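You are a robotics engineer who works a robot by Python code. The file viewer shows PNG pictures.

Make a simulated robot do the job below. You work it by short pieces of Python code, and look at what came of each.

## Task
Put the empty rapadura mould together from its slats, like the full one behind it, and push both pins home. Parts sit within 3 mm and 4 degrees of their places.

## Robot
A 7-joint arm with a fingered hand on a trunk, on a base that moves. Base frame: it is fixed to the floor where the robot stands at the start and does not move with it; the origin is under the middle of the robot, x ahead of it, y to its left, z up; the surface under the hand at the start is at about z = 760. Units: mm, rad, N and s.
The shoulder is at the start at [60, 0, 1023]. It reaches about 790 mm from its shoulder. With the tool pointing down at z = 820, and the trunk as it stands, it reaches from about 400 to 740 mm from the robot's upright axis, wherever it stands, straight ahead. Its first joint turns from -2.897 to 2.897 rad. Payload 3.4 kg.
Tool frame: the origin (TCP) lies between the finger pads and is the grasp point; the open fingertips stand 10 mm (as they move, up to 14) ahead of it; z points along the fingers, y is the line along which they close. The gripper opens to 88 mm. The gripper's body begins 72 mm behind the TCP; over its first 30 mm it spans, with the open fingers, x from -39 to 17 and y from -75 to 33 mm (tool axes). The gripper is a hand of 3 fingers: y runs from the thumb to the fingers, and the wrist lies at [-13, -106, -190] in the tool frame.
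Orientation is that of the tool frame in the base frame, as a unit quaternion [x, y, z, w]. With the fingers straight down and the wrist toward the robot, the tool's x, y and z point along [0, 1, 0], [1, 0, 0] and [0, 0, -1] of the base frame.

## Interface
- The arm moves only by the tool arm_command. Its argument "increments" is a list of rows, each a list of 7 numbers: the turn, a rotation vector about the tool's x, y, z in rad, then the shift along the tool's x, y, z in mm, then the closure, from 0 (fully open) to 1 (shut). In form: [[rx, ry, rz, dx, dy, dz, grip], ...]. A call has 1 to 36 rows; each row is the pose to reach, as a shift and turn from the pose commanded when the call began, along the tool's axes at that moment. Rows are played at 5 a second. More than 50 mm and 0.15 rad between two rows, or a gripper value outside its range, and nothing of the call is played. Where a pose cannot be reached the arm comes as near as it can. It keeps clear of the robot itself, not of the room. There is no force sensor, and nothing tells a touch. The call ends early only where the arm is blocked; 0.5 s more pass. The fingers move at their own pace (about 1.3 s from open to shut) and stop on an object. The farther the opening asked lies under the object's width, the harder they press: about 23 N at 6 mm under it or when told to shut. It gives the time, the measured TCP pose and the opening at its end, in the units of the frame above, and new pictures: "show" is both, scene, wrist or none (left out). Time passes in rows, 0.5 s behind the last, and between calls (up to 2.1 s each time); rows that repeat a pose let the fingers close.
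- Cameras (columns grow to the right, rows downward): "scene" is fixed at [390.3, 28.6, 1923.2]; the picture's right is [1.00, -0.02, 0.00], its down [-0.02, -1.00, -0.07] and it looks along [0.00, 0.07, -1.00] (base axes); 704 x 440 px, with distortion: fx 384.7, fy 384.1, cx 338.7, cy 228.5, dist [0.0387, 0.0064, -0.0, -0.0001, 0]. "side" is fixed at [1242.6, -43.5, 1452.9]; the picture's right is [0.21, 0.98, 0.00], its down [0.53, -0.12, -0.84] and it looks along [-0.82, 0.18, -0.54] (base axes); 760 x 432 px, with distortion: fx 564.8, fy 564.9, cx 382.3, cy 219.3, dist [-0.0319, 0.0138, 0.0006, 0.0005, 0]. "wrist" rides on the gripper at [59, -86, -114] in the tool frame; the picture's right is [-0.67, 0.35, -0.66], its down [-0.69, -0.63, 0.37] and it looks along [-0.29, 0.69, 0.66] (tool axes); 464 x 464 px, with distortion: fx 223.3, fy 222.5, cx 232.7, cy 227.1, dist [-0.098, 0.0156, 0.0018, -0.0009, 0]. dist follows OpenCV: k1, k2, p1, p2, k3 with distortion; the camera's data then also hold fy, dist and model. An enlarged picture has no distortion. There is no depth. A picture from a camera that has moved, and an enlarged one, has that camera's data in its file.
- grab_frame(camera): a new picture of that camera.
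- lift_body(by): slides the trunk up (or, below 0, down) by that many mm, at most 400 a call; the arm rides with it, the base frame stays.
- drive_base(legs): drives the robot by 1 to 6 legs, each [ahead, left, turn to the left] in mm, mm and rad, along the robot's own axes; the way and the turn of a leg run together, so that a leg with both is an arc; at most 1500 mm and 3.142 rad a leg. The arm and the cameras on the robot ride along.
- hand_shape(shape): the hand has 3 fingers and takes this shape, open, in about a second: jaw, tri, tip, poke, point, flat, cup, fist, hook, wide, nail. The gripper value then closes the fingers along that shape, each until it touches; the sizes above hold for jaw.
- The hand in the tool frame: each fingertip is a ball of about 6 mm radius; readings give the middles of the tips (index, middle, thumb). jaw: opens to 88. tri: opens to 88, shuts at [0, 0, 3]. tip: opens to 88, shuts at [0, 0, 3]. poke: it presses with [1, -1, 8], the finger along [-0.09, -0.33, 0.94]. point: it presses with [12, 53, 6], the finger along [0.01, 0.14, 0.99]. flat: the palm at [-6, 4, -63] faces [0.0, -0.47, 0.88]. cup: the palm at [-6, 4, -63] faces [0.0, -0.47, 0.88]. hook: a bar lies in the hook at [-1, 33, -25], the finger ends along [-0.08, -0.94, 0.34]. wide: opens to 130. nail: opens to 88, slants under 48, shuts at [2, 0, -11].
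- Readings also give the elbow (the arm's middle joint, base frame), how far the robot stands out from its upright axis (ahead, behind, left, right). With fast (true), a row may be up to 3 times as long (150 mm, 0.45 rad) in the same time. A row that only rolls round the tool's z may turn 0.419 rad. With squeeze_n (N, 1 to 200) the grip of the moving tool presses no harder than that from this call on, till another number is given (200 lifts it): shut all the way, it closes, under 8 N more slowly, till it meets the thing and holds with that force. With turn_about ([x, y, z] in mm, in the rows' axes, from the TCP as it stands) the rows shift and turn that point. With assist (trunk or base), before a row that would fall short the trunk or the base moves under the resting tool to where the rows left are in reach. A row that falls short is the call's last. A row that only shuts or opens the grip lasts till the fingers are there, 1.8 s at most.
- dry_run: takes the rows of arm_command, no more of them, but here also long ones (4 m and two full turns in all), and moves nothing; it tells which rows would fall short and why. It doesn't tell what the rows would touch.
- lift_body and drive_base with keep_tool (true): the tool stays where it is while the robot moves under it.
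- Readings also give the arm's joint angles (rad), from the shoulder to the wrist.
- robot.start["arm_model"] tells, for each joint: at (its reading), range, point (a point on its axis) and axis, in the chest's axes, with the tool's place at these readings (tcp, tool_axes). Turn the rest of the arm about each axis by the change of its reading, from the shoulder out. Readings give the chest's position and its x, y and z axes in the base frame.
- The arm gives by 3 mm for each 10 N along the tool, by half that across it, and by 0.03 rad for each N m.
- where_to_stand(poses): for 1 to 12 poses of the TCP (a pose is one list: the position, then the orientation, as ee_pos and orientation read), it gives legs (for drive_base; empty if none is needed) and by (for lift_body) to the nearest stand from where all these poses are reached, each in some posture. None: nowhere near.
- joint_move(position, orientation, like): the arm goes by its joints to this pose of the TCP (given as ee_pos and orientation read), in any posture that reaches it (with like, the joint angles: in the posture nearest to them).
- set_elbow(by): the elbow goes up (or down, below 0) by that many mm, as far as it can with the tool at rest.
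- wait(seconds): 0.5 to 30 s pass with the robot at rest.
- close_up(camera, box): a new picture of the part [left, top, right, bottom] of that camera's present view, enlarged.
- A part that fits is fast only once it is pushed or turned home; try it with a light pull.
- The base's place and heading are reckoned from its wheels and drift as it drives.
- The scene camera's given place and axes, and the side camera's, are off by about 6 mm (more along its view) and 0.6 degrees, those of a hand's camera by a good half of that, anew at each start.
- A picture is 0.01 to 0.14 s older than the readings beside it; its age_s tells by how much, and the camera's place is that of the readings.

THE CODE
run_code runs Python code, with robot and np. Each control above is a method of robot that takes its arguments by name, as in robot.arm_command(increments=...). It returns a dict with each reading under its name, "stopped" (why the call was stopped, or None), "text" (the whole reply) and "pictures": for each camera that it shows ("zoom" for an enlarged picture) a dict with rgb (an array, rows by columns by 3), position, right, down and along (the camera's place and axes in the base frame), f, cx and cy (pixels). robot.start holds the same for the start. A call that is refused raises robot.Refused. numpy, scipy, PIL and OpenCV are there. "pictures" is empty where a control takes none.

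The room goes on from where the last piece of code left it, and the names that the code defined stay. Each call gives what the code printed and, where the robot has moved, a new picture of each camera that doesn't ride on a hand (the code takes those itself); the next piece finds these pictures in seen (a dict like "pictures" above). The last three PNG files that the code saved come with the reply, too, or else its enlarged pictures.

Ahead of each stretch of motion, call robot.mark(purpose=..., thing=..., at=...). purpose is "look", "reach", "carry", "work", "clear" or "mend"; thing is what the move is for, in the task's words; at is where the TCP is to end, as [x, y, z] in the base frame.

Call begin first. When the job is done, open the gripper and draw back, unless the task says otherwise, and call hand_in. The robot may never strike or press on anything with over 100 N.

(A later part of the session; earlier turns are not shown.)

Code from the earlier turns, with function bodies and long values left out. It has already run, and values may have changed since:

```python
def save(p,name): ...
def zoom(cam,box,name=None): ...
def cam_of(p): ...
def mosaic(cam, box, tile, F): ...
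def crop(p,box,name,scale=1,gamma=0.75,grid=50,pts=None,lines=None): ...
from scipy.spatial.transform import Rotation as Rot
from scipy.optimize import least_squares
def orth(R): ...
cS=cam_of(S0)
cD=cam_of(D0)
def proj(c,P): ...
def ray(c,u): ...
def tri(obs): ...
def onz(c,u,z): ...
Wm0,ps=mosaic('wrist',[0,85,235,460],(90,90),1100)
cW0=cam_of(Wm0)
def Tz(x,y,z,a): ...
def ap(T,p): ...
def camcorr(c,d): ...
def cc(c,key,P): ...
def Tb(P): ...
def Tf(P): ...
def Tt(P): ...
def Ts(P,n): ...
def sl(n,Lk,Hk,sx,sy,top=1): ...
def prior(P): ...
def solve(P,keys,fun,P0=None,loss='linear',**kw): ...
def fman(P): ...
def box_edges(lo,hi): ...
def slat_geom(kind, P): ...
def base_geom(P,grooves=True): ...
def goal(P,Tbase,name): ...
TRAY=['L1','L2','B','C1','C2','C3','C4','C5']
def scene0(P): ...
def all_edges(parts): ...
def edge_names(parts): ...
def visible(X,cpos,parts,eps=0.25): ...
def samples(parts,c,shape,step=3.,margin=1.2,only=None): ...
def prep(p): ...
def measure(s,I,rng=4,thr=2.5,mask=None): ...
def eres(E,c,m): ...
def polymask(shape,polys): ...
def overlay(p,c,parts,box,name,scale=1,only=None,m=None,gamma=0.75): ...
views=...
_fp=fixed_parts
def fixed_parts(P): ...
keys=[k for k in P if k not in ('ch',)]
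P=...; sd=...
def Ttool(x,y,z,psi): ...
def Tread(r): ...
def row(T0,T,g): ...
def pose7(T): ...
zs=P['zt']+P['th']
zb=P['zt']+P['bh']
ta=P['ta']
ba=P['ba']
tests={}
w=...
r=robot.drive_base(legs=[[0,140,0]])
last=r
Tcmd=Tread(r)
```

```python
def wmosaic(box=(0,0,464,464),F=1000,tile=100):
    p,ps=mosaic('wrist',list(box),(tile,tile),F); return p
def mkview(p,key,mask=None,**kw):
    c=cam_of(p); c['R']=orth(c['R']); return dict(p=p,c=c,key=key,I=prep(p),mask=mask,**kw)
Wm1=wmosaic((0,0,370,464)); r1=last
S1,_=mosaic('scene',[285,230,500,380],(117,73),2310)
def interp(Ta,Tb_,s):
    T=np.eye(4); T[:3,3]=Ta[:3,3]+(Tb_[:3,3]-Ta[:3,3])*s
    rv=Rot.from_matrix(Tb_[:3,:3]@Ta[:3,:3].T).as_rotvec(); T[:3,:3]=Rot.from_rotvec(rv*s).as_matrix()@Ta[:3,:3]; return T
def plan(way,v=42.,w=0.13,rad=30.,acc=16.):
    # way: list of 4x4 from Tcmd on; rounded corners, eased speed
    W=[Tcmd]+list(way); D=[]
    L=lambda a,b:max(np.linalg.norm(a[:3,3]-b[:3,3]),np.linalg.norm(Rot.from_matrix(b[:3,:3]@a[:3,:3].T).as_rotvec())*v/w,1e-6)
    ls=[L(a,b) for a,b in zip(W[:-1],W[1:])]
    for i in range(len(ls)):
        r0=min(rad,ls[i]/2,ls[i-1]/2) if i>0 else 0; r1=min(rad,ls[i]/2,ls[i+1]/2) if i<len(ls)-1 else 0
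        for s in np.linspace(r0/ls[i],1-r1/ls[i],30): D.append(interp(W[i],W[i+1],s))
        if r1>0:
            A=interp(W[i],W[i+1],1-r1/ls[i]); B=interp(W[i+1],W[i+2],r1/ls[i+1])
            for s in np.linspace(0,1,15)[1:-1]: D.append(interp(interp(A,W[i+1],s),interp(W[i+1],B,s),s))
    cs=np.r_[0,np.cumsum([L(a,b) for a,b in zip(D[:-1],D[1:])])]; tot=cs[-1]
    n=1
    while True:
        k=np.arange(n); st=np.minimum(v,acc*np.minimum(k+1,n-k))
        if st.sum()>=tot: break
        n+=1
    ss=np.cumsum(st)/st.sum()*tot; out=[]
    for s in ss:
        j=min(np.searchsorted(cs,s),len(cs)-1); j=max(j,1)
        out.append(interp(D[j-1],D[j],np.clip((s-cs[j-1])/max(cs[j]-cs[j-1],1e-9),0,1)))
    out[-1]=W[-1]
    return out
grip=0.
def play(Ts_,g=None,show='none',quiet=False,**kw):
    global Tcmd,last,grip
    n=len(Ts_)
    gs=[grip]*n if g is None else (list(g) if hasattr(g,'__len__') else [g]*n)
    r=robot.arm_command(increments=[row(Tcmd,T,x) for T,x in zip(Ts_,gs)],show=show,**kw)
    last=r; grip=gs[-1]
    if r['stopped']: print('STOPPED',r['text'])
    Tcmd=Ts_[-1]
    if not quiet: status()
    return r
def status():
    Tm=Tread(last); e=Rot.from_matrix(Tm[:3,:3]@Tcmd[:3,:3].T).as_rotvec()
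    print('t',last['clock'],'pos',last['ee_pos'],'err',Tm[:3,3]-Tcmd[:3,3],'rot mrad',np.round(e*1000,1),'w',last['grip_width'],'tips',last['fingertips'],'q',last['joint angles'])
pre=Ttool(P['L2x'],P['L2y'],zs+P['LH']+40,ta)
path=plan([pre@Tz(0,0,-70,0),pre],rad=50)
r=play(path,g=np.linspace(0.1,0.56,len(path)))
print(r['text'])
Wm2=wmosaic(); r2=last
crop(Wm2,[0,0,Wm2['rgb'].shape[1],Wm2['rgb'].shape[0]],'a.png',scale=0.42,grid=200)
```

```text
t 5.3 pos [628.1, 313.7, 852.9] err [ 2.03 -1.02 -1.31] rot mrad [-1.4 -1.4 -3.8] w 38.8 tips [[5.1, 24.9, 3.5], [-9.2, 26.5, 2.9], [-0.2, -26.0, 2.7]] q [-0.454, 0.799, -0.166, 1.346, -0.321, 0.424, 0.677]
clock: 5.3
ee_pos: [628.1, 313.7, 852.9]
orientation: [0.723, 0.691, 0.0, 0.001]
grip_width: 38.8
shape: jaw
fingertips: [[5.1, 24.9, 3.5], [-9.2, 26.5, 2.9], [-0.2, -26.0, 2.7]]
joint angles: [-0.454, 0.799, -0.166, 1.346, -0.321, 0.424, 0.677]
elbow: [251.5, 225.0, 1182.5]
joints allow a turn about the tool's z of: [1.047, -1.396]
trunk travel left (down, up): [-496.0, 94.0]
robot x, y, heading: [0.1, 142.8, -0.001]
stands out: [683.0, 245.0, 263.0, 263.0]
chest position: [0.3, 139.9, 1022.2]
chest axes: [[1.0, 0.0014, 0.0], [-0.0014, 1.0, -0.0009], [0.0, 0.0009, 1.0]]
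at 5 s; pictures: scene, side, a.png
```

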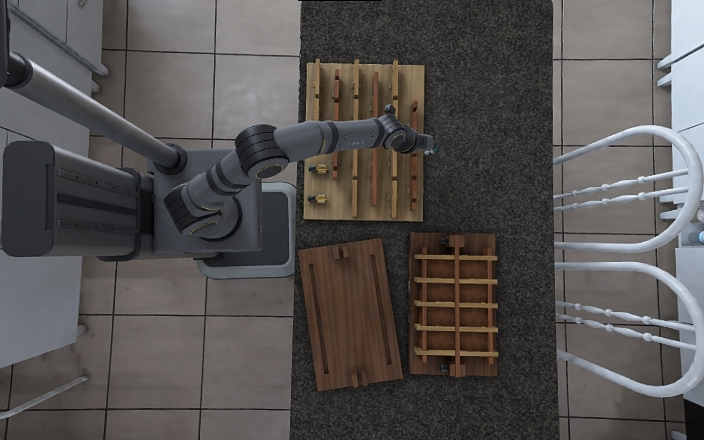

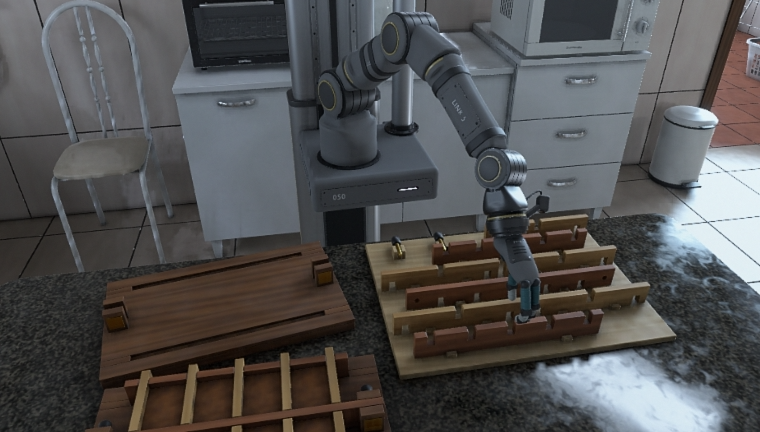

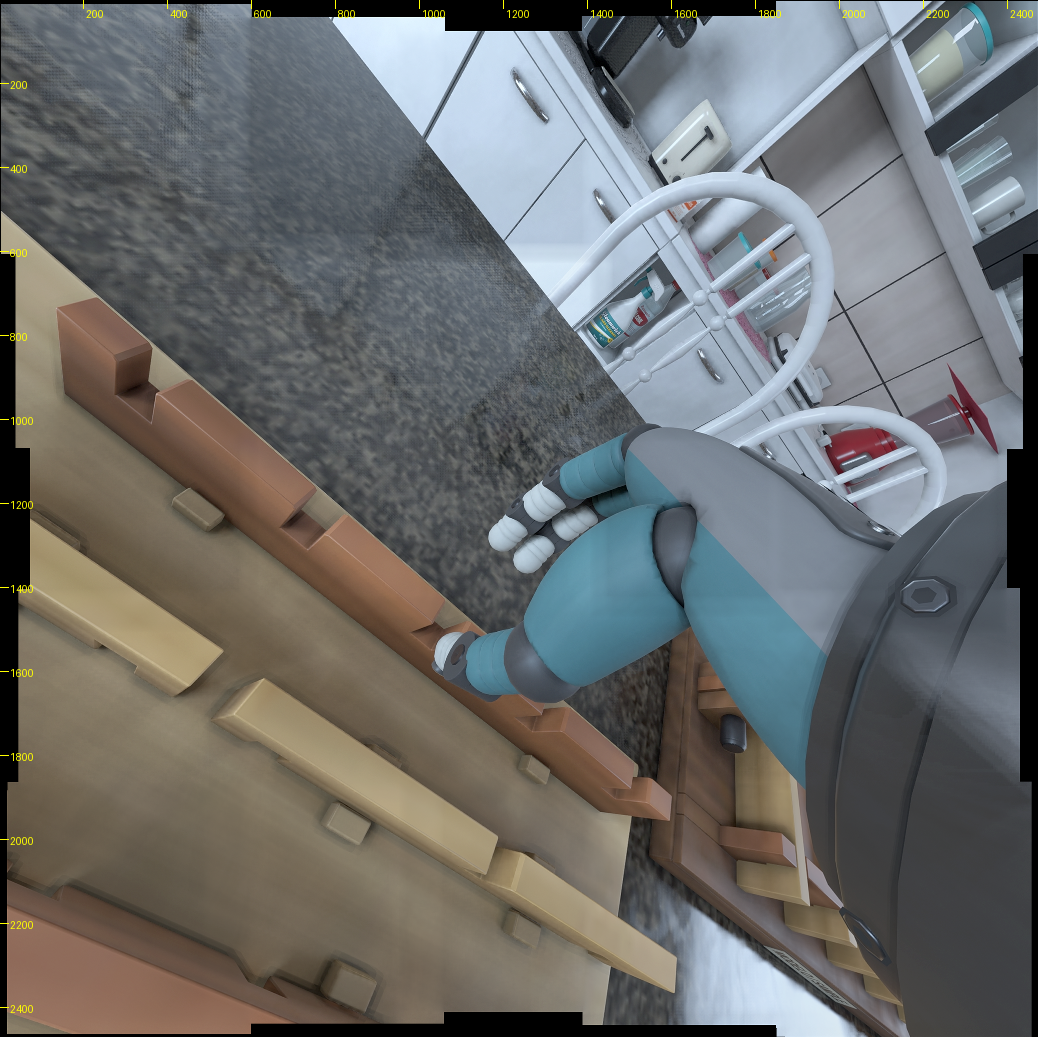

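```python
S2,_=mosaic('scene',[285,230,500,400],(117,73),2310)
D2,_=mosaic('side',[440,240,600,360],(126,72),3390)
handpoly=np.array([(422,640),(465,618),(515,612),(522,585),(478,545),(484,510),(555,452),(650,412),(720,428),(900,510),(1400,300),(1400,1400),(880,1400),(802,900),(792,785),(688,642),(605,698),(560,712),(465,702),(424,675)])/0.42
handpoly=(handpoly-[Wm2['cx'],Wm2['cy']])/Wm2['f']
def handmask(p,extra=()):
    return polymask(p['rgb'].shape,[np.array(q)*p['f']+[p['cx'],p['cy']] for q in [handpoly,*extra]])
openpoly=[(np.array(q)-[Wm0['cx'],Wm0['cy']])/Wm0['f'] for q in [[(1310,740),(1477,700),(1700,1200),(1477,1350),(1060,1510),(995,1470),(1000,1370),(1260,1170),(1370,980)]]]
def fitcam(v,parts,c0,rngs=(14,8,5,3,3),only=None,step=2.,verbose=True):
    c=c0; E=all_edges(parts)
    for rng in rngs:
        m=measure(samples(parts,c,v['p']['rgb'].shape,step=step,only=only),v['I'],rng=rng,mask=v['mask'])
        sc=np.array([1,1,1,.004,.004,.004])
        r=least_squares(lambda x:np.r_[eres(E,camcorr(c,x*sc),m)/max(1,rng/4),x*0.1],np.zeros(6),loss='cauchy')
        c=camcorr(c,r.x*sc)
    if verbose: print('n',len(m['u']),'med',np.median(np.abs(r.fun)).round(2),'dpos(cam)',c0['R']@(c['pos']-c0['pos']),'dpos(world)',c['pos']-c0['pos'])
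    return c,m
v1=mkview(Wm1,'W',handmask(Wm1,openpoly),read=r1); v2=mkview(Wm2,'W',handmask(Wm2),read=r2)
parts=scene0(P)
for v in (v1,v2):
    v['cf'],v['m']=fitcam(v,parts,cc(v['c'],'W',P),rngs=(20,14,8,5,3,3))
    print('rot',Rot.from_matrix(v['cf']['R'].T@v['c']['R']).as_rotvec()*1000,'pos',v['cf']['pos']-v['c']['pos'])
overlay(Wm2,v2['cf'],parts,[0,600,1800,2450],'a.png',scale=0.6)
crop(D2,[0,0,D2['rgb'].shape[1],D2['rgb'].shape[0]],'b.png')
```

```text
n 3519 med 0.36 dpos(cam) [-3.13 -0.04 -0.33] dpos(world) [-1.29  2.22 -1.82]
rot [1.4  0.02 3.19] pos [-1.17  2.06 -1.78]
n 1655 med 0.5 dpos(cam) [-3.28 -1.08  0.2 ] dpos(world) [-0.19  2.89 -1.89]
rot [ 1.85 -0.62  1.89] pos [-0.08  2.73 -1.85]
at 5 s; pictures: a.png, b.png
```

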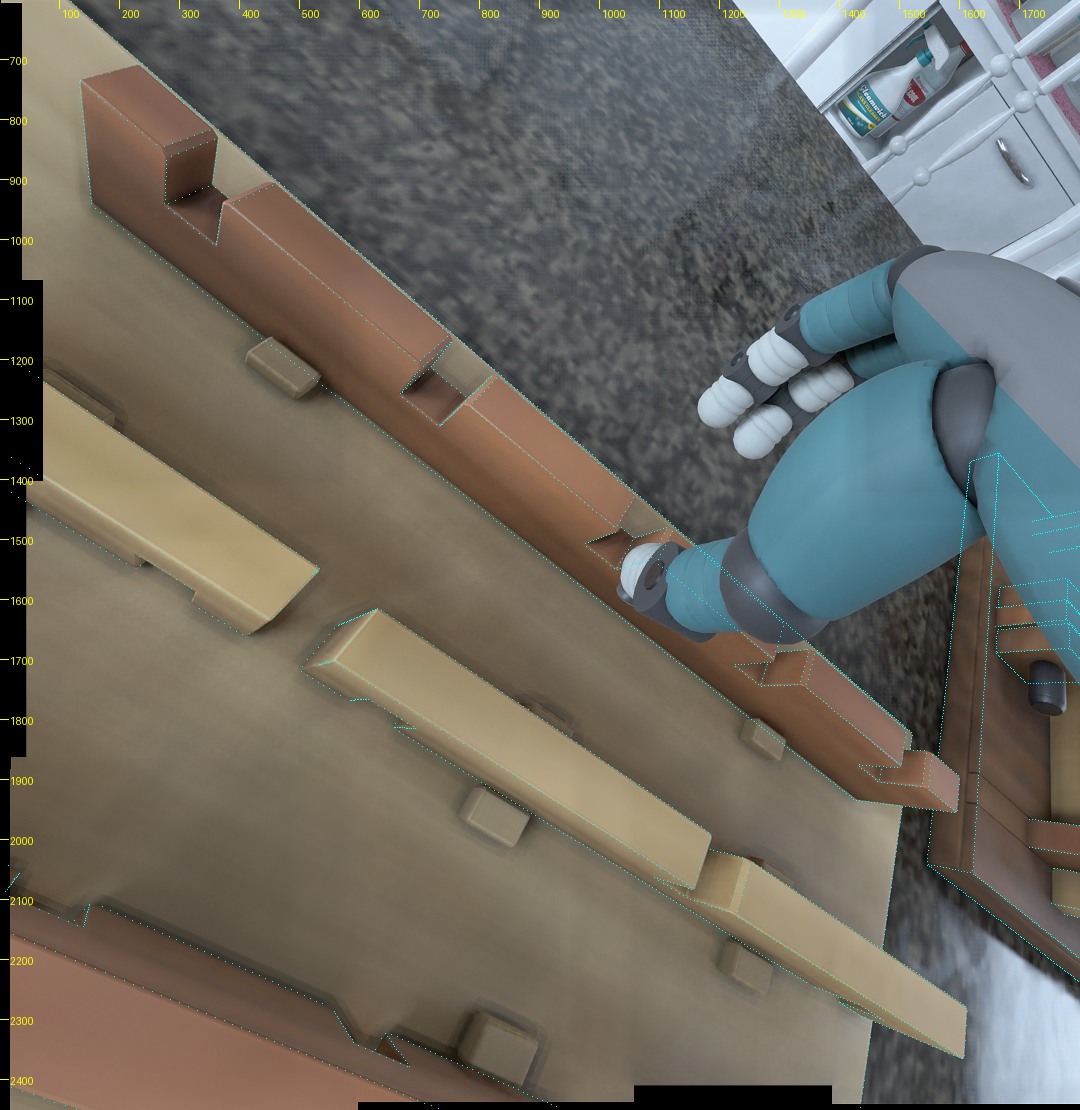

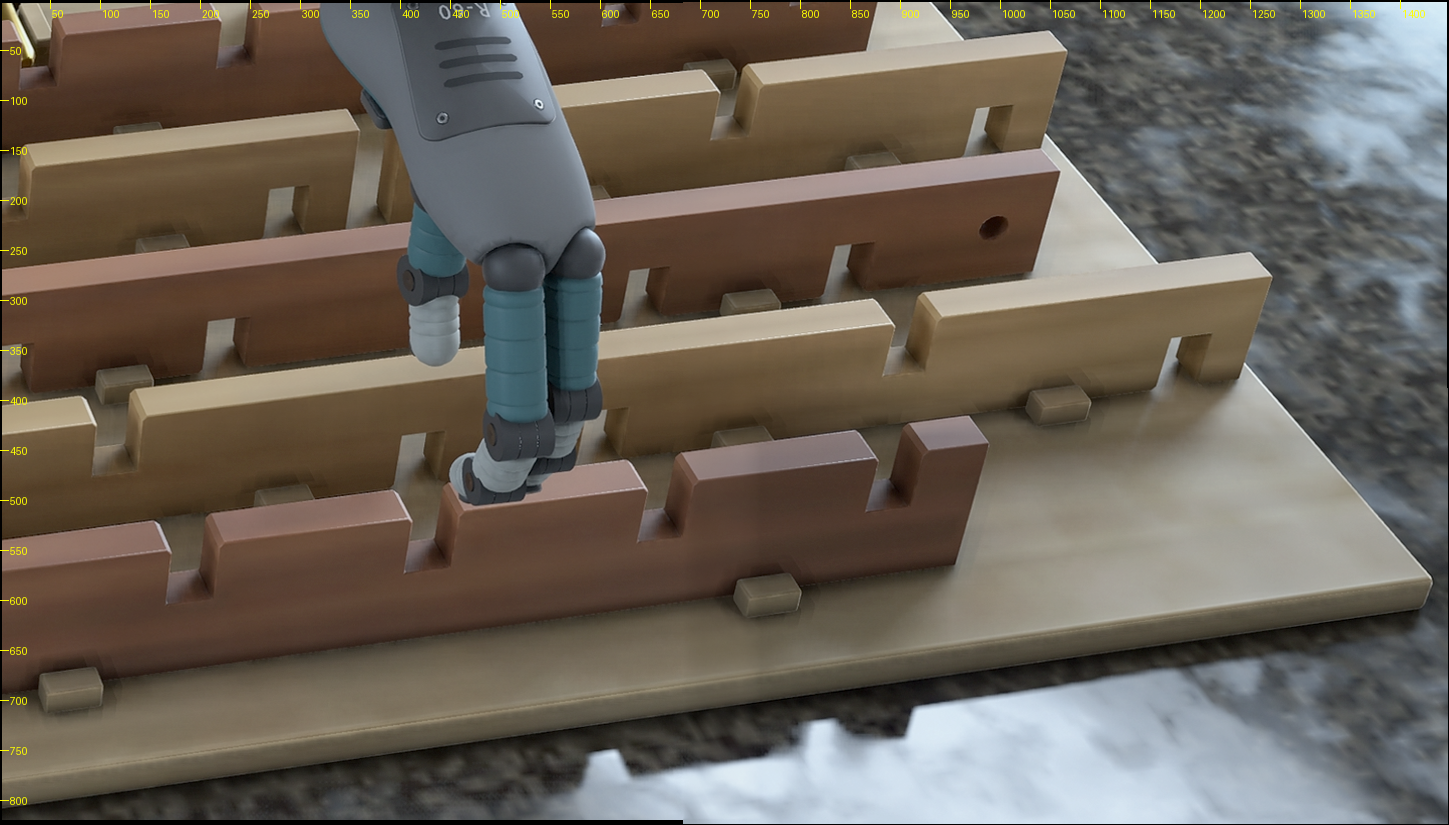

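```python
def Tcam(c):
    T=np.eye(4); T[:3,:3]=c['R'].T; T[:3,3]=c['pos']; return T
Ms=[np.linalg.inv(Tread(r))@Tcam(c) for r,c in ((robot.start,cW0),(r1,v1['c']),(r2,v2['c']))]
for M in Ms: print(M[:3,3],Rot.from_matrix(M[:3,:3]).as_rotvec()*1000)
M0=np.eye(4); M0[:3,3]=np.mean([M[:3,3] for M in Ms],0); M0[:3,:3]=Rot.from_matrix([M[:3,:3] for M in Ms]).mean().as_matrix()
def circ(c,X,rad):
    u=proj(c,X); d=X-c['pos']; dist=np.linalg.norm(d); d/=dist
    a=np.cross(d,[0.3,0.5,0.8]); a/=np.linalg.norm(a); b=np.cross(d,a)
    t=np.linspace(0,2*np.pi,25); pts=proj(c,X+rad*(np.cos(t)[:,None]*a+np.sin(t)[:,None]*b))
    return list(zip(pts[:-1],pts[1:]))
Ttrue=Tcam(v2['cf'])@np.linalg.inv(M0)
tips=ap(Ttrue,r2['fingertips']); print(Ttrue[:3,3],tips)
cD2=cc(dict(cam_of(D2),R=cD['R']),'D',P)
crop(Wm2,[980,1150,1380,1650],'a.png',scale=2,lines=sum([circ(v2['cf'],X,6.2) for X in tips],[]))
crop(D2,[360,230,630,530],'b.png',scale=3,lines=sum([circ(cD2,X,6.2) for X in tips],[]))
tips1=ap(Tcam(v1['cf'])@np.linalg.inv(M0),r1['fingertips'])
crop(Wm1,[950,950,1500,1850],'c.png',scale=1.2,lines=sum([circ(v1['cf'],X,6.2) for X in tips1],[]))
```

```text
[  59.62  -85.7  -111.83] [-729.66  816.14 2280.91]
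[  59.86  -83.23 -113.33] [-732.01  817.88 2281.67]
[  60.03  -85.55 -113.11] [-726.28  819.22 2282.88]
[627.55 317.35 851.18] [[652.66 321.39 847.75]
 [653.64 307.03 848.31]
 [601.58 318.28 848.43]]
at 5 s; pictures: a.png, b.png, c.png
```

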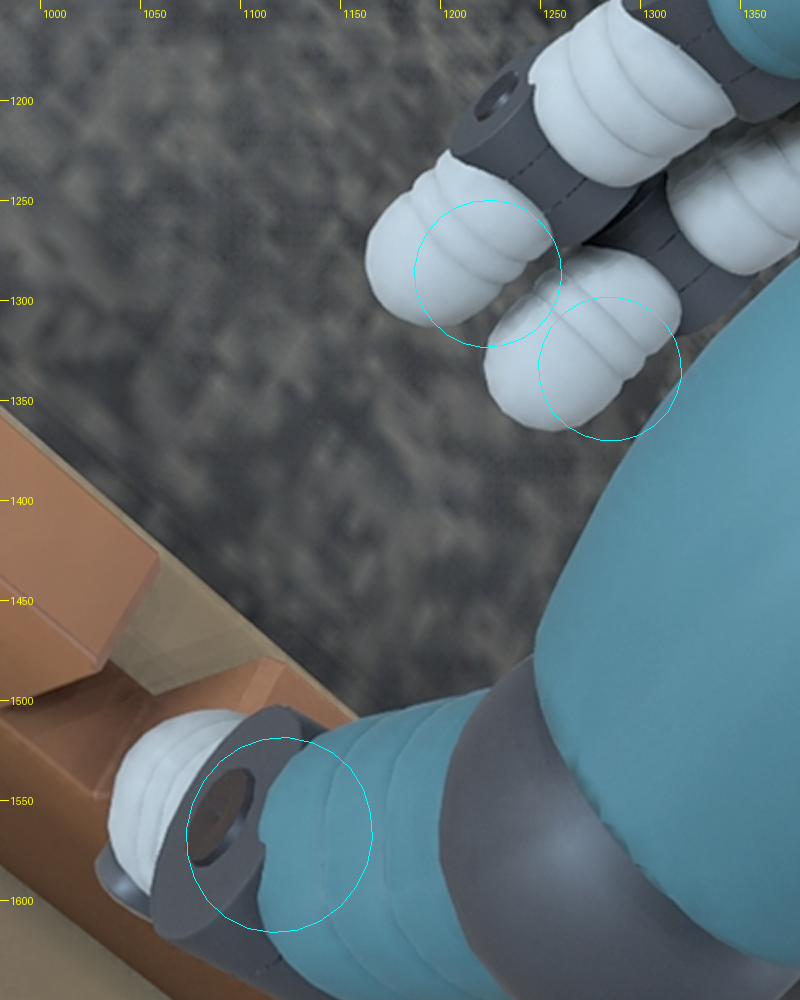

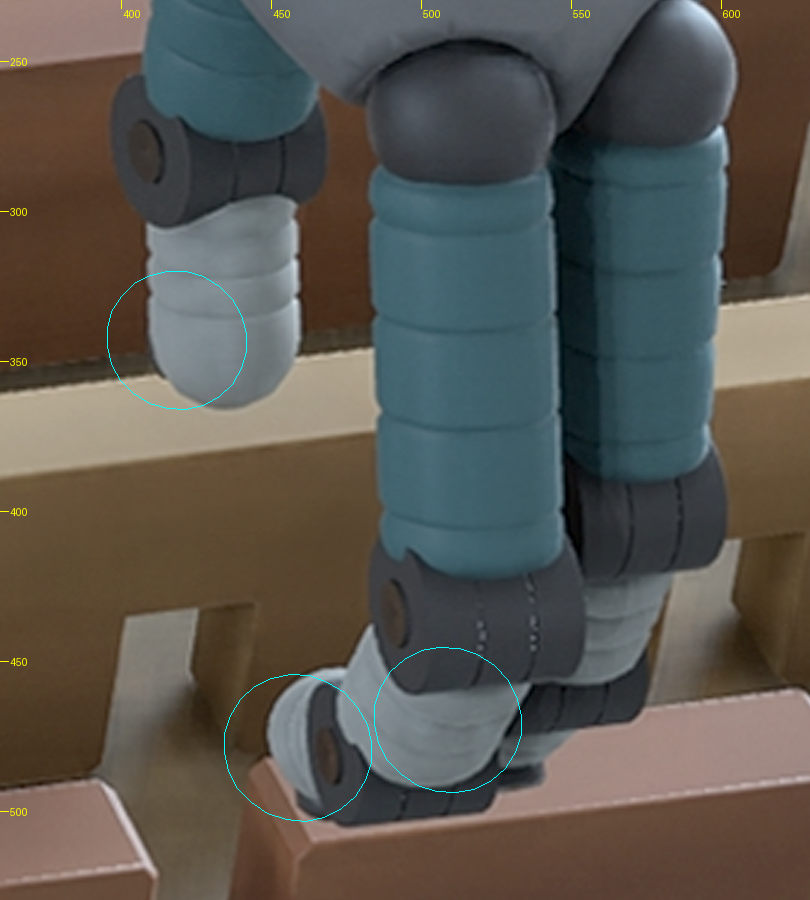

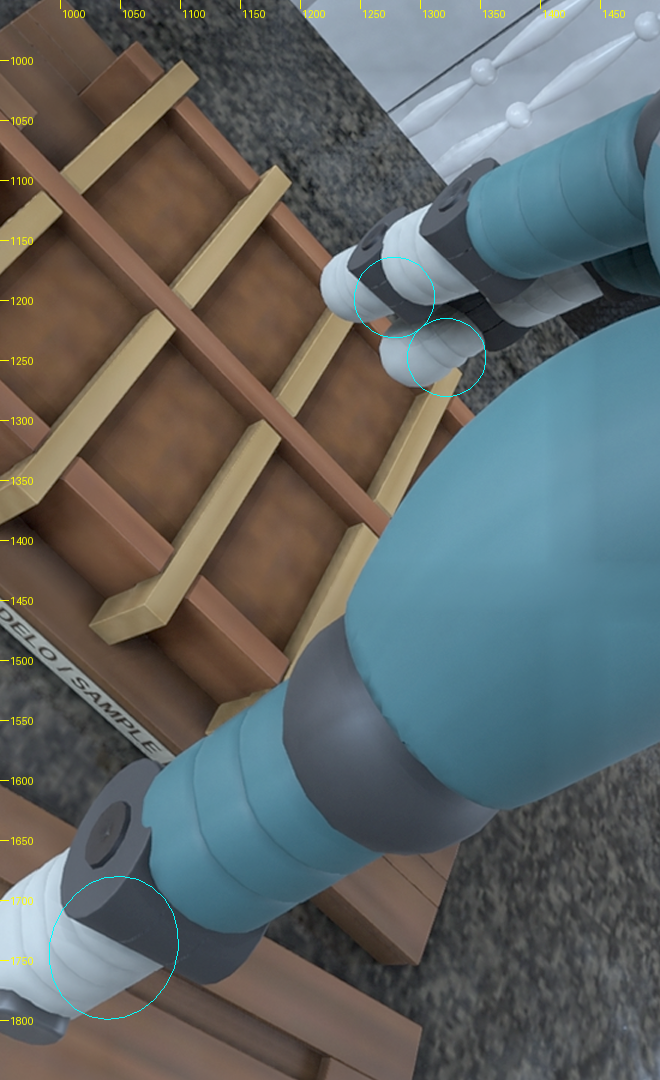

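```python
Mn=M0.copy(); Mn[:3,3]=[59.3,-85.6,-113.6]
def Tadd(x):
    T=np.eye(4); T[:3,3]=x[:3]; T[:3,:3]=Rot.from_rotvec(x[3:]).as_matrix(); return T
def camT(T,p): return dict(pos=T[:3,3],R=T[:3,:3].T,f=p['f'],cx=p['cx'],cy=p['cy'])
# joint refit with a free pose for each hand-camera view
views[2]['key']='W'; v1['key']='Wa'; v2['key']='Wb'
def setkey(P,v):
    D=np.linalg.inv(Tcam(v['c']))@Tcam(v['cf']); x=np.r_[D[:3,3],Rot.from_matrix(D[:3,:3]).as_rotvec()]
    for k in range(6): P[f"{v['key']}{k}"]=x[k]
setkey(P,v1); setkey(P,v2)
vS2=mkview(S2,'S',polymask(S2['rgb'].shape,[[(0,0),(60,0),(60,1500),(0,1500)]])); vS2['c']['R']=cS['R']
views=views[:3]+[v1,v2,vS2]
keys=[k for k in P if k not in ('ch',)]
def wprior(P):
    a=np.array([P[f'Wa{k}'] for k in range(6)]); b=np.array([P[f'Wb{k}'] for k in range(6)]); w=np.array([P[f'W{k}'] for k in range(6)])
    s=np.array([.7,.7,.7,.0015,.0015,.0015])
    return np.r_[(a-b)/s/1.4,(w-a)/s/3,((a+b)/2-[-4,-1,0,0,0,0])/[1,1,2,.004,.004,.004]]
for rng in (3,3):
    parts=scene0(P)
    for v in views: v['m']=measure(samples(parts,cc(v['c'],v['key'],P),v['p']['rgb'].shape),v['I'],rng=rng,mask=v['mask'])
    def f(P):
        E=all_edges(scene0(P))
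        return np.concatenate([eres(E,cc(v['c'],v['key'],P),v['m']) for v in views]+[np.array(prior(P)[:12])*2,wprior(P)*2])
    P,sd,r=solve(P,keys,f,loss='cauchy',max_nfev=12)
    print([len(v['m']['u']) for v in views],np.median(np.abs(r.fun)))
print({k:float(round(P[k],4 if abs(P[k])<1 else 2)) for k in keys})
for v in views[2:5]: v['cf']=cc(v['c'],v['key'],P)
cD2=cc(dict(cam_of(D2),R=cD['R']),'D',P)
def fm(x):
    M=Mn@Tadd(x); Mi=np.linalg.inv(M); r=[]
    def pw(p,tip): return proj(camT(M,p),tip)
    for tip,u in zip(r2['fingertips'],[(1197,1278),(1256,1330),(1080,1553)]): r+=list((pw(Wm2,tip)-u)/2)
    for tip,u in zip(r1['fingertips'],[(1250,1186),(1298,1240)]): r+=list((pw(Wm1,tip)-u)/3)
    Tt_=Tcam(v2['cf'])@Mi
    r+=list((proj(cD2,ap(Tt_,r2['fingertips'][2]))-(435,341))/1.)+list((proj(cD2,ap(Tt_,r2['fingertips'][1]))-(474,477))/2.)
    w=np.mean([[P[f'{q}{k}'] for k in range(6)] for q in ('Wa','Wb')],0)
    return np.r_[r,x[:3]/3,(x[3:]-w[3:])/0.002]
r=least_squares(fm,np.zeros(6),x_scale=[1,1,1,.003,.003,.003]); print(r.x[:3],r.x[3:]*1000,r.fun)
MT=Mn@Tadd(r.x); print(MT[:3,3])
for v,rd in ((views[2],robot.start),(v1,r1),(v2,r2)):
    T=Tcam(v['cf'])@np.linalg.inv(MT); Tn=Tcam(v['c'])@np.linalg.inv(Mn)
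    print('true',T[:3,3],'read',rd['ee_pos'],'camread',Tn[:3,3],'rot',Rot.from_matrix(T[:3,:3]@Tn[:3,:3].T).as_rotvec()*1000)
```

```text
[4841, 4937, 2845, 2369, 1107, 2805] 0.27023405272941947
[4858, 4960, 2850, 2371, 1116, 2816] 0.27699043062744616
{'zt': 756.81, 'bx': 425.09, 'by': -144.07, 'ba': 0.125, 'hw': 125.29, 'hl': 205.68, 'bh': 22.93, 'g': 92.33, 'gw': 13.25, 'gl': 161.0, 'gd': 6.98, 'pg': 6.81, 'pt': 13.85, 'py': 180.64, 'pl': 15.92, 'ph': 40.25, 'fx': 728.36, 'fy': -120.31, 'fa': -0.041, 'tx': 482.34, 'ty': 371.86, 'ta': -0.041, 'thw': 180.64, 'thl': 240.81, 'th': 9.96, 'T': 11.89, 'LL': 320.77, 'LH': 47.19, 'p': 67.24, 'nw': 13.15, 'Ln': 20.3, 'CL': 226.38, 'CH': 41.11, 'Cb': 21.61, 'Ct': 20.41, 'BL': 397.08, 'BH': 41.07, 'Bn': 21.43, 'zc': -0.6837, 'zB': -0.7501, 'L1x': 396.84, 'L1y': 415.51, 'L1a': -0.0409, 'L2x': 625.81, 'L2y': 315.74, 'L2a': -0.0412, 'Bx': 511.39, 'By': 370.62, 'Ba': -0.0411, 'C1x': 341.94, 'C1y': 498.3, 'C1a': -0.0414, 'C2x': 448.39, 'C2y': 252.68, 'C2a': -0.0407, 'C3x': 458.28, 'C3y': 493.46, 'C3a': -0.041, 'C4x': 564.72, 'C4y': 247.89, 'C4a': -0.0414, 'C5x': 574.63, 'C5y': 488.62, 'C5a': -0.0408, 'S0': -0.4729, 'S1': -6.99, 'S2': -0.5879, 'S3': -0.0039, 'S4': 0.0058, 'S5': -0.0007, 'D0': 9.42, 'D1': 1.92, 'D2': 1.61, 'D3': 0.002, 'D4': 0.0011, 'D5': 0.0026, 'W0': -0.8563, 'W1': -0.5017, 'W2': 0.1627, 'W3': 0.0038, 'W4': -0.0001, 'W5': -0.0003, 'Wa0': -3.95, 'Wa1': -0.4965, 'Wa2': -0.1909, 'Wa3': 0.0028, 'Wa4': -0.0023, 'Wa5': -0.0015, 'Wb0': -3.91, 'Wb1': -1.51, 'Wb2': 0.0991, 'Wb3': 0.0017, 'Wb4': -0.0027, 'Wb5': -0.0005}
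[4.62 1.83 2.48] [ 3.48 -2.39 -2.03] [-1.26 -0.86  0.35 -2.53  0.16  1.59  0.97  0.8  -0.25 -0.34 -1.    0.3   0.04 -0.02  1.54  0.61  0.83  0.61  0.06 -0.53]
[  54.25  -83.42 -114.34]
true [ 477.74 -157.68 1087.2 ] read [479.8, -163.7, 1090.0] camread [ 479.62 -163.45 1088.21] rot [-0.16 -2.28 -1.75]
true [ 477.85  -15.57 1087.45] read [478.9, -23.9, 1090.6] camread [ 481.31  -23.6  1090.5 ] rot [ 0.11  0.27 -0.82]
true [625.89 323.45 849.33] read [628.1, 313.7, 852.9] camread [628.24 314.76 852.26] rot [ 0.69  0.9  -2.08]
at 5 s; pictures: none, as the robot has not moved
```

```python
zs=P['zt']+P['th']; zb=P['zt']+P['bh']; ta=P['ta']; ba=P['ba']
MTi=np.linalg.inv(MT); Mni=np.linalg.inv(Mn)
Tcmd=Tcam(v2['cf'])@MTi
OFF=Tcmd@np.linalg.inv(Tcam(v2['c'])@Mni)   # reading frame -> model frame
def status():
    Tm=OFF@Tread(last); e=Rot.from_matrix(Tm[:3,:3]@Tcmd[:3,:3].T).as_rotvec()
    print('t',last['clock'],'pos',Tm[:3,3],'err',Tm[:3,3]-Tcmd[:3,3],'rot mrad',np.round(e*1000,1),'w',last['grip_width'],'tips',last['fingertips'],'q',last['joint angles'])
def mark(purpose,thing,T):
    robot.mark(purpose=purpose,thing=thing,at=[float(round(v,1)) for v in (np.linalg.inv(OFF)@T)[:3,3]])
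def up(T,d):
    T=T.copy(); T[2,3]+=d; return T
def grasp_pose(n,h=23.5,off=1.):
    X=ap(Ts(P,n),[0,off,h]); return Ttool(*X,P[n+'a'])
Tg=grasp_pose('L2')
mark('reach','long slat',Tg)
path=plan([up(Tg,35),Tg],v=25,acc=10)
play(path+[Tg],g=[0.56]*len(path)+[1.0])
Wg=wmosaic((0,120,350,464))
crop(Wg,[0,0,Wg['rgb'].shape[1],Wg['rgb'].shape[0]],'a.png',scale=0.55,grid=200)
Dg,_=mosaic('side',[440,270,560,360],(126,72),3390); crop(Dg,[0,0,Dg['rgb'].shape[1],Dg['rgb'].shape[0]],'b.png')
```

```text
t 8.7 pos [624.38 315.63 790.46] err [-1.47 -1.11  0.2 ] rot mrad [-2.1  1.   2.3] w 6.3 tips [[5.8, 9.2, 2.7], [-9.5, 9.0, 2.5], [-0.4, -10.6, 1.9]] q [-0.464, 0.918, -0.202, 1.36, -0.328, 0.291, 0.714]
at 9 s; pictures: scene, side, a.png, b.png
```

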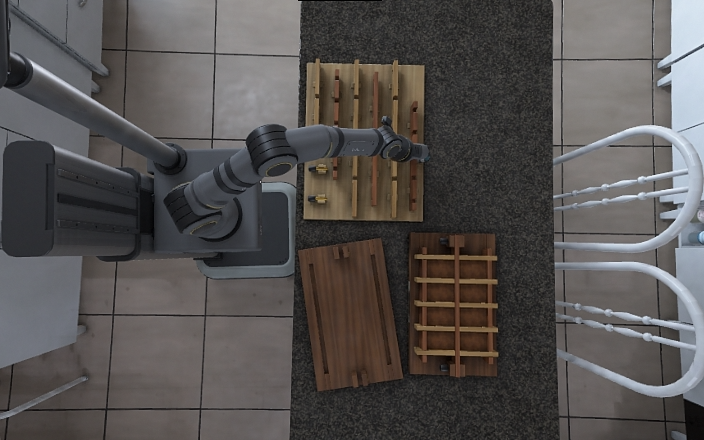

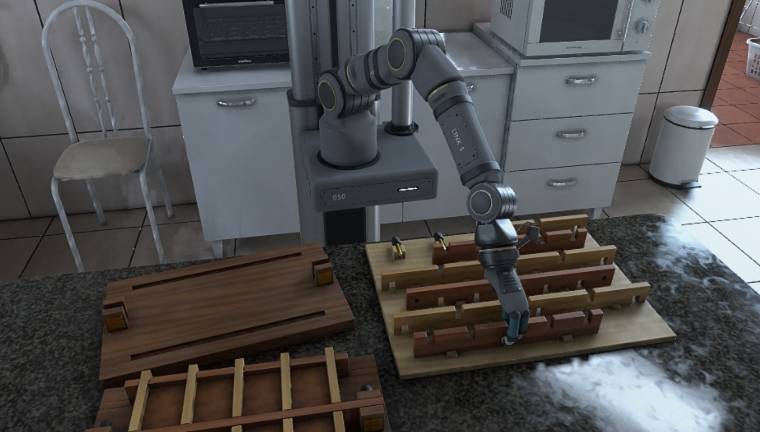

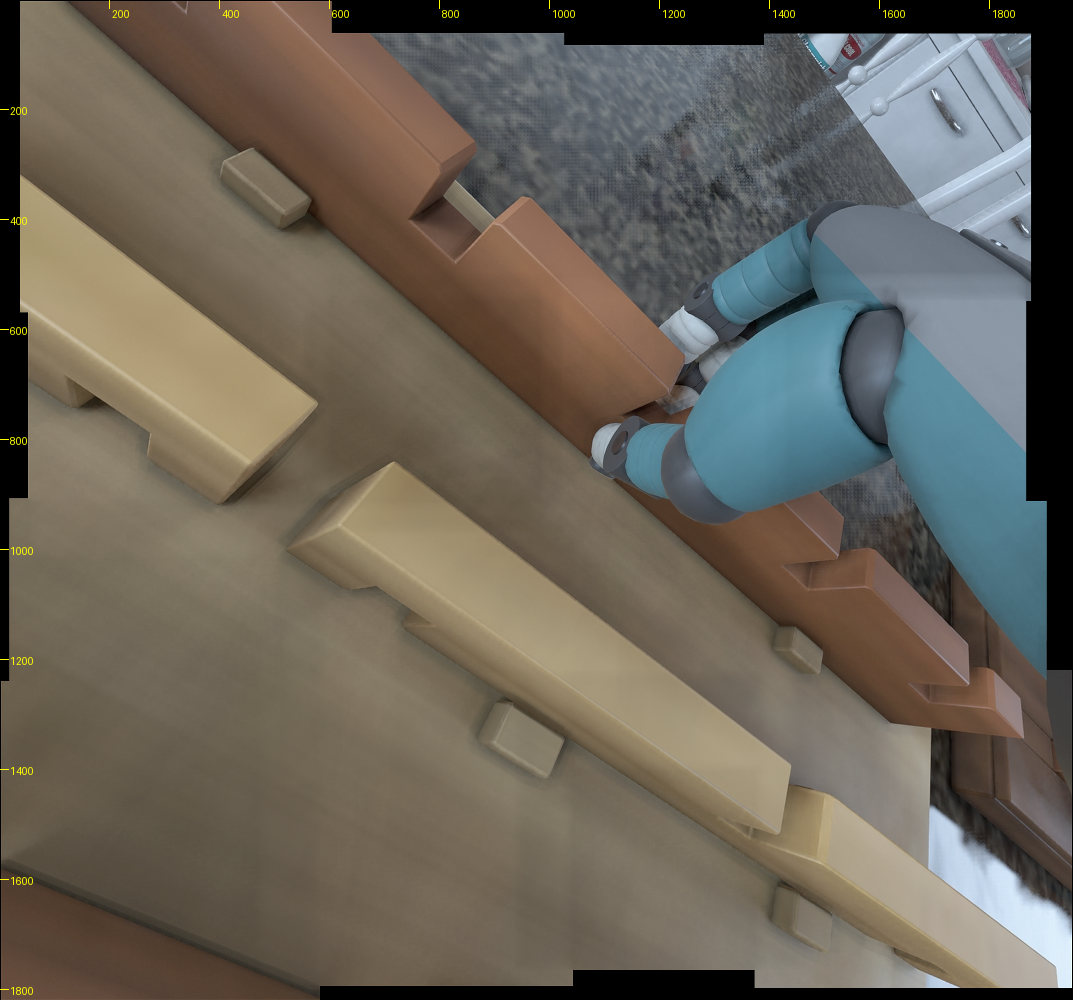

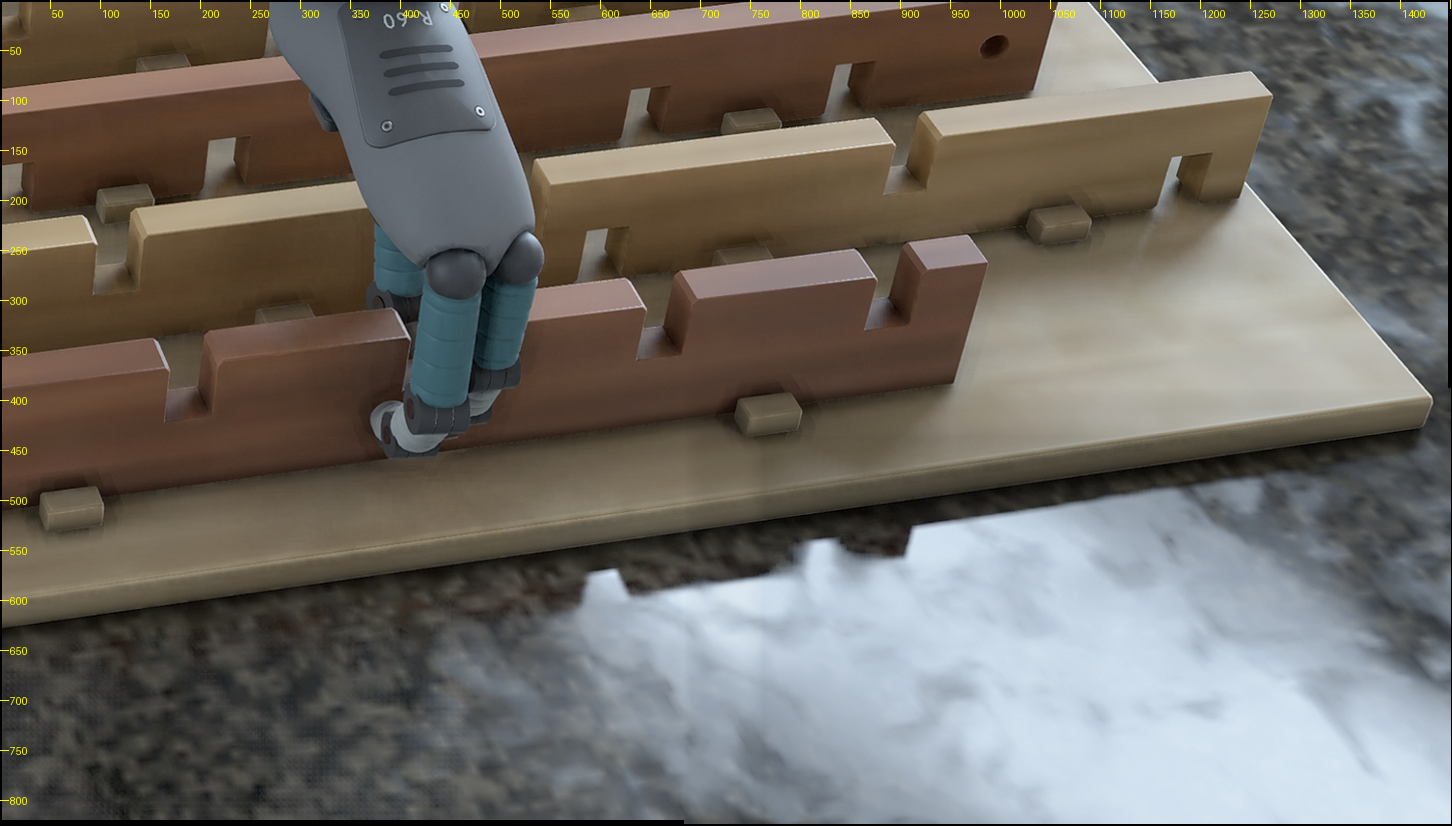

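```python
state={n:Ts(P,n) for n in TRAY}    # poses of the loose parts, model frame
def world(P,held=None,Th=None):
    parts,G=fixed_parts(P)
    for n,T in state.items(): parts.append((n,Th if n==held else T,G[n[0]]))
    return parts
inh=np.linalg.inv(Tcmd)@state['L2']; held='L2'
Gl=goal(P,Tb(P),'Lf'); Tput=Gl@np.linalg.inv(inh)
mark('carry','long slat',Tput)
path=plan([up(Tcmd,85),up(Tput,80),up(Tput,32)],rad=35,acc=12)
print(len(path)); play(path)
def box_for(cam,X,pad=10):
    c0={'scene':(cc(cS,'S',P),384.7,338.7,228.5,704,440),'side':(cc(cD,'D',P),564.8,382.3,219.3,760,432)}[cam]
    c=dict(c0[0],f=c0[1],cx=c0[2],cy=c0[3]); u=proj(c,X)
    return [int(max(0,u[:,0].min()-pad)),int(max(0,u[:,1].min()-pad)),int(min(c0[4],u[:,0].max()+pad)),int(min(c0[5],u[:,1].max()+pad))]
def fixview(cam,X):
    b=box_for(cam,X); tile=(117,73) if cam=='scene' else (126,72)
    b[2]=max(b[0]+1,b[2]-int(tile[0]*0.1)); b[3]=max(b[1]+1,b[3]-int(tile[1]*0.1))
    p,_=mosaic(cam,b,tile,2310 if cam=='scene' else 3390)
    v=mkview(p,'S' if cam=='scene' else 'D'); v['c']['R']=(cS if cam=='scene' else cD)['R']; v['cf']=cc(v['c'],v['key'],P); return v
def look(X=None):
    if X is None: X=ap(Tb(P),[[x,y,z] for x in (-130,130) for y in (-210,210) for z in (0,70)])
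    p=wmosaic((0,0,390,464)); vw=mkview(p,'W',handmask(p))
    vw['cf']=camT(OFF@Tcam(vw['c'])@Mni@MT,p)
    return vw,fixview('scene',X),fixview('side',X)
vw,vs,vd=look()
Th=Tcam(vw['cf'])@MTi@inh
parts=world(P,held,Th)
def full(v): return [0,0,v['p']['rgb'].shape[1],v['p']['rgb'].shape[0]]
overlay(vw['p'],vw['cf'],parts,full(vw),'a.png',scale=0.45)
overlay(vs['p'],vs['cf'],parts,full(vs),'b.png',scale=0.9)
overlay(vd['p'],vd['cf'],parts,full(vd),'c.png',scale=0.7)
```

```text
17
t 13.6 pos [ 516.98 -132.77  831.05] err [ 0.41 -1.2   2.8 ] rot mrad [-6.3 -0.9 -1.1] w 0.0 tips [[4.6, -1.3, 2.3], [-9.1, 1.5, 2.0], [-1.2, 4.7, -0.8]] q [1.194, 0.89, 0.696, 1.478, -0.03, 0.485, -0.929]
at 14 s; pictures: scene, side, a.png, b.png, c.png
```

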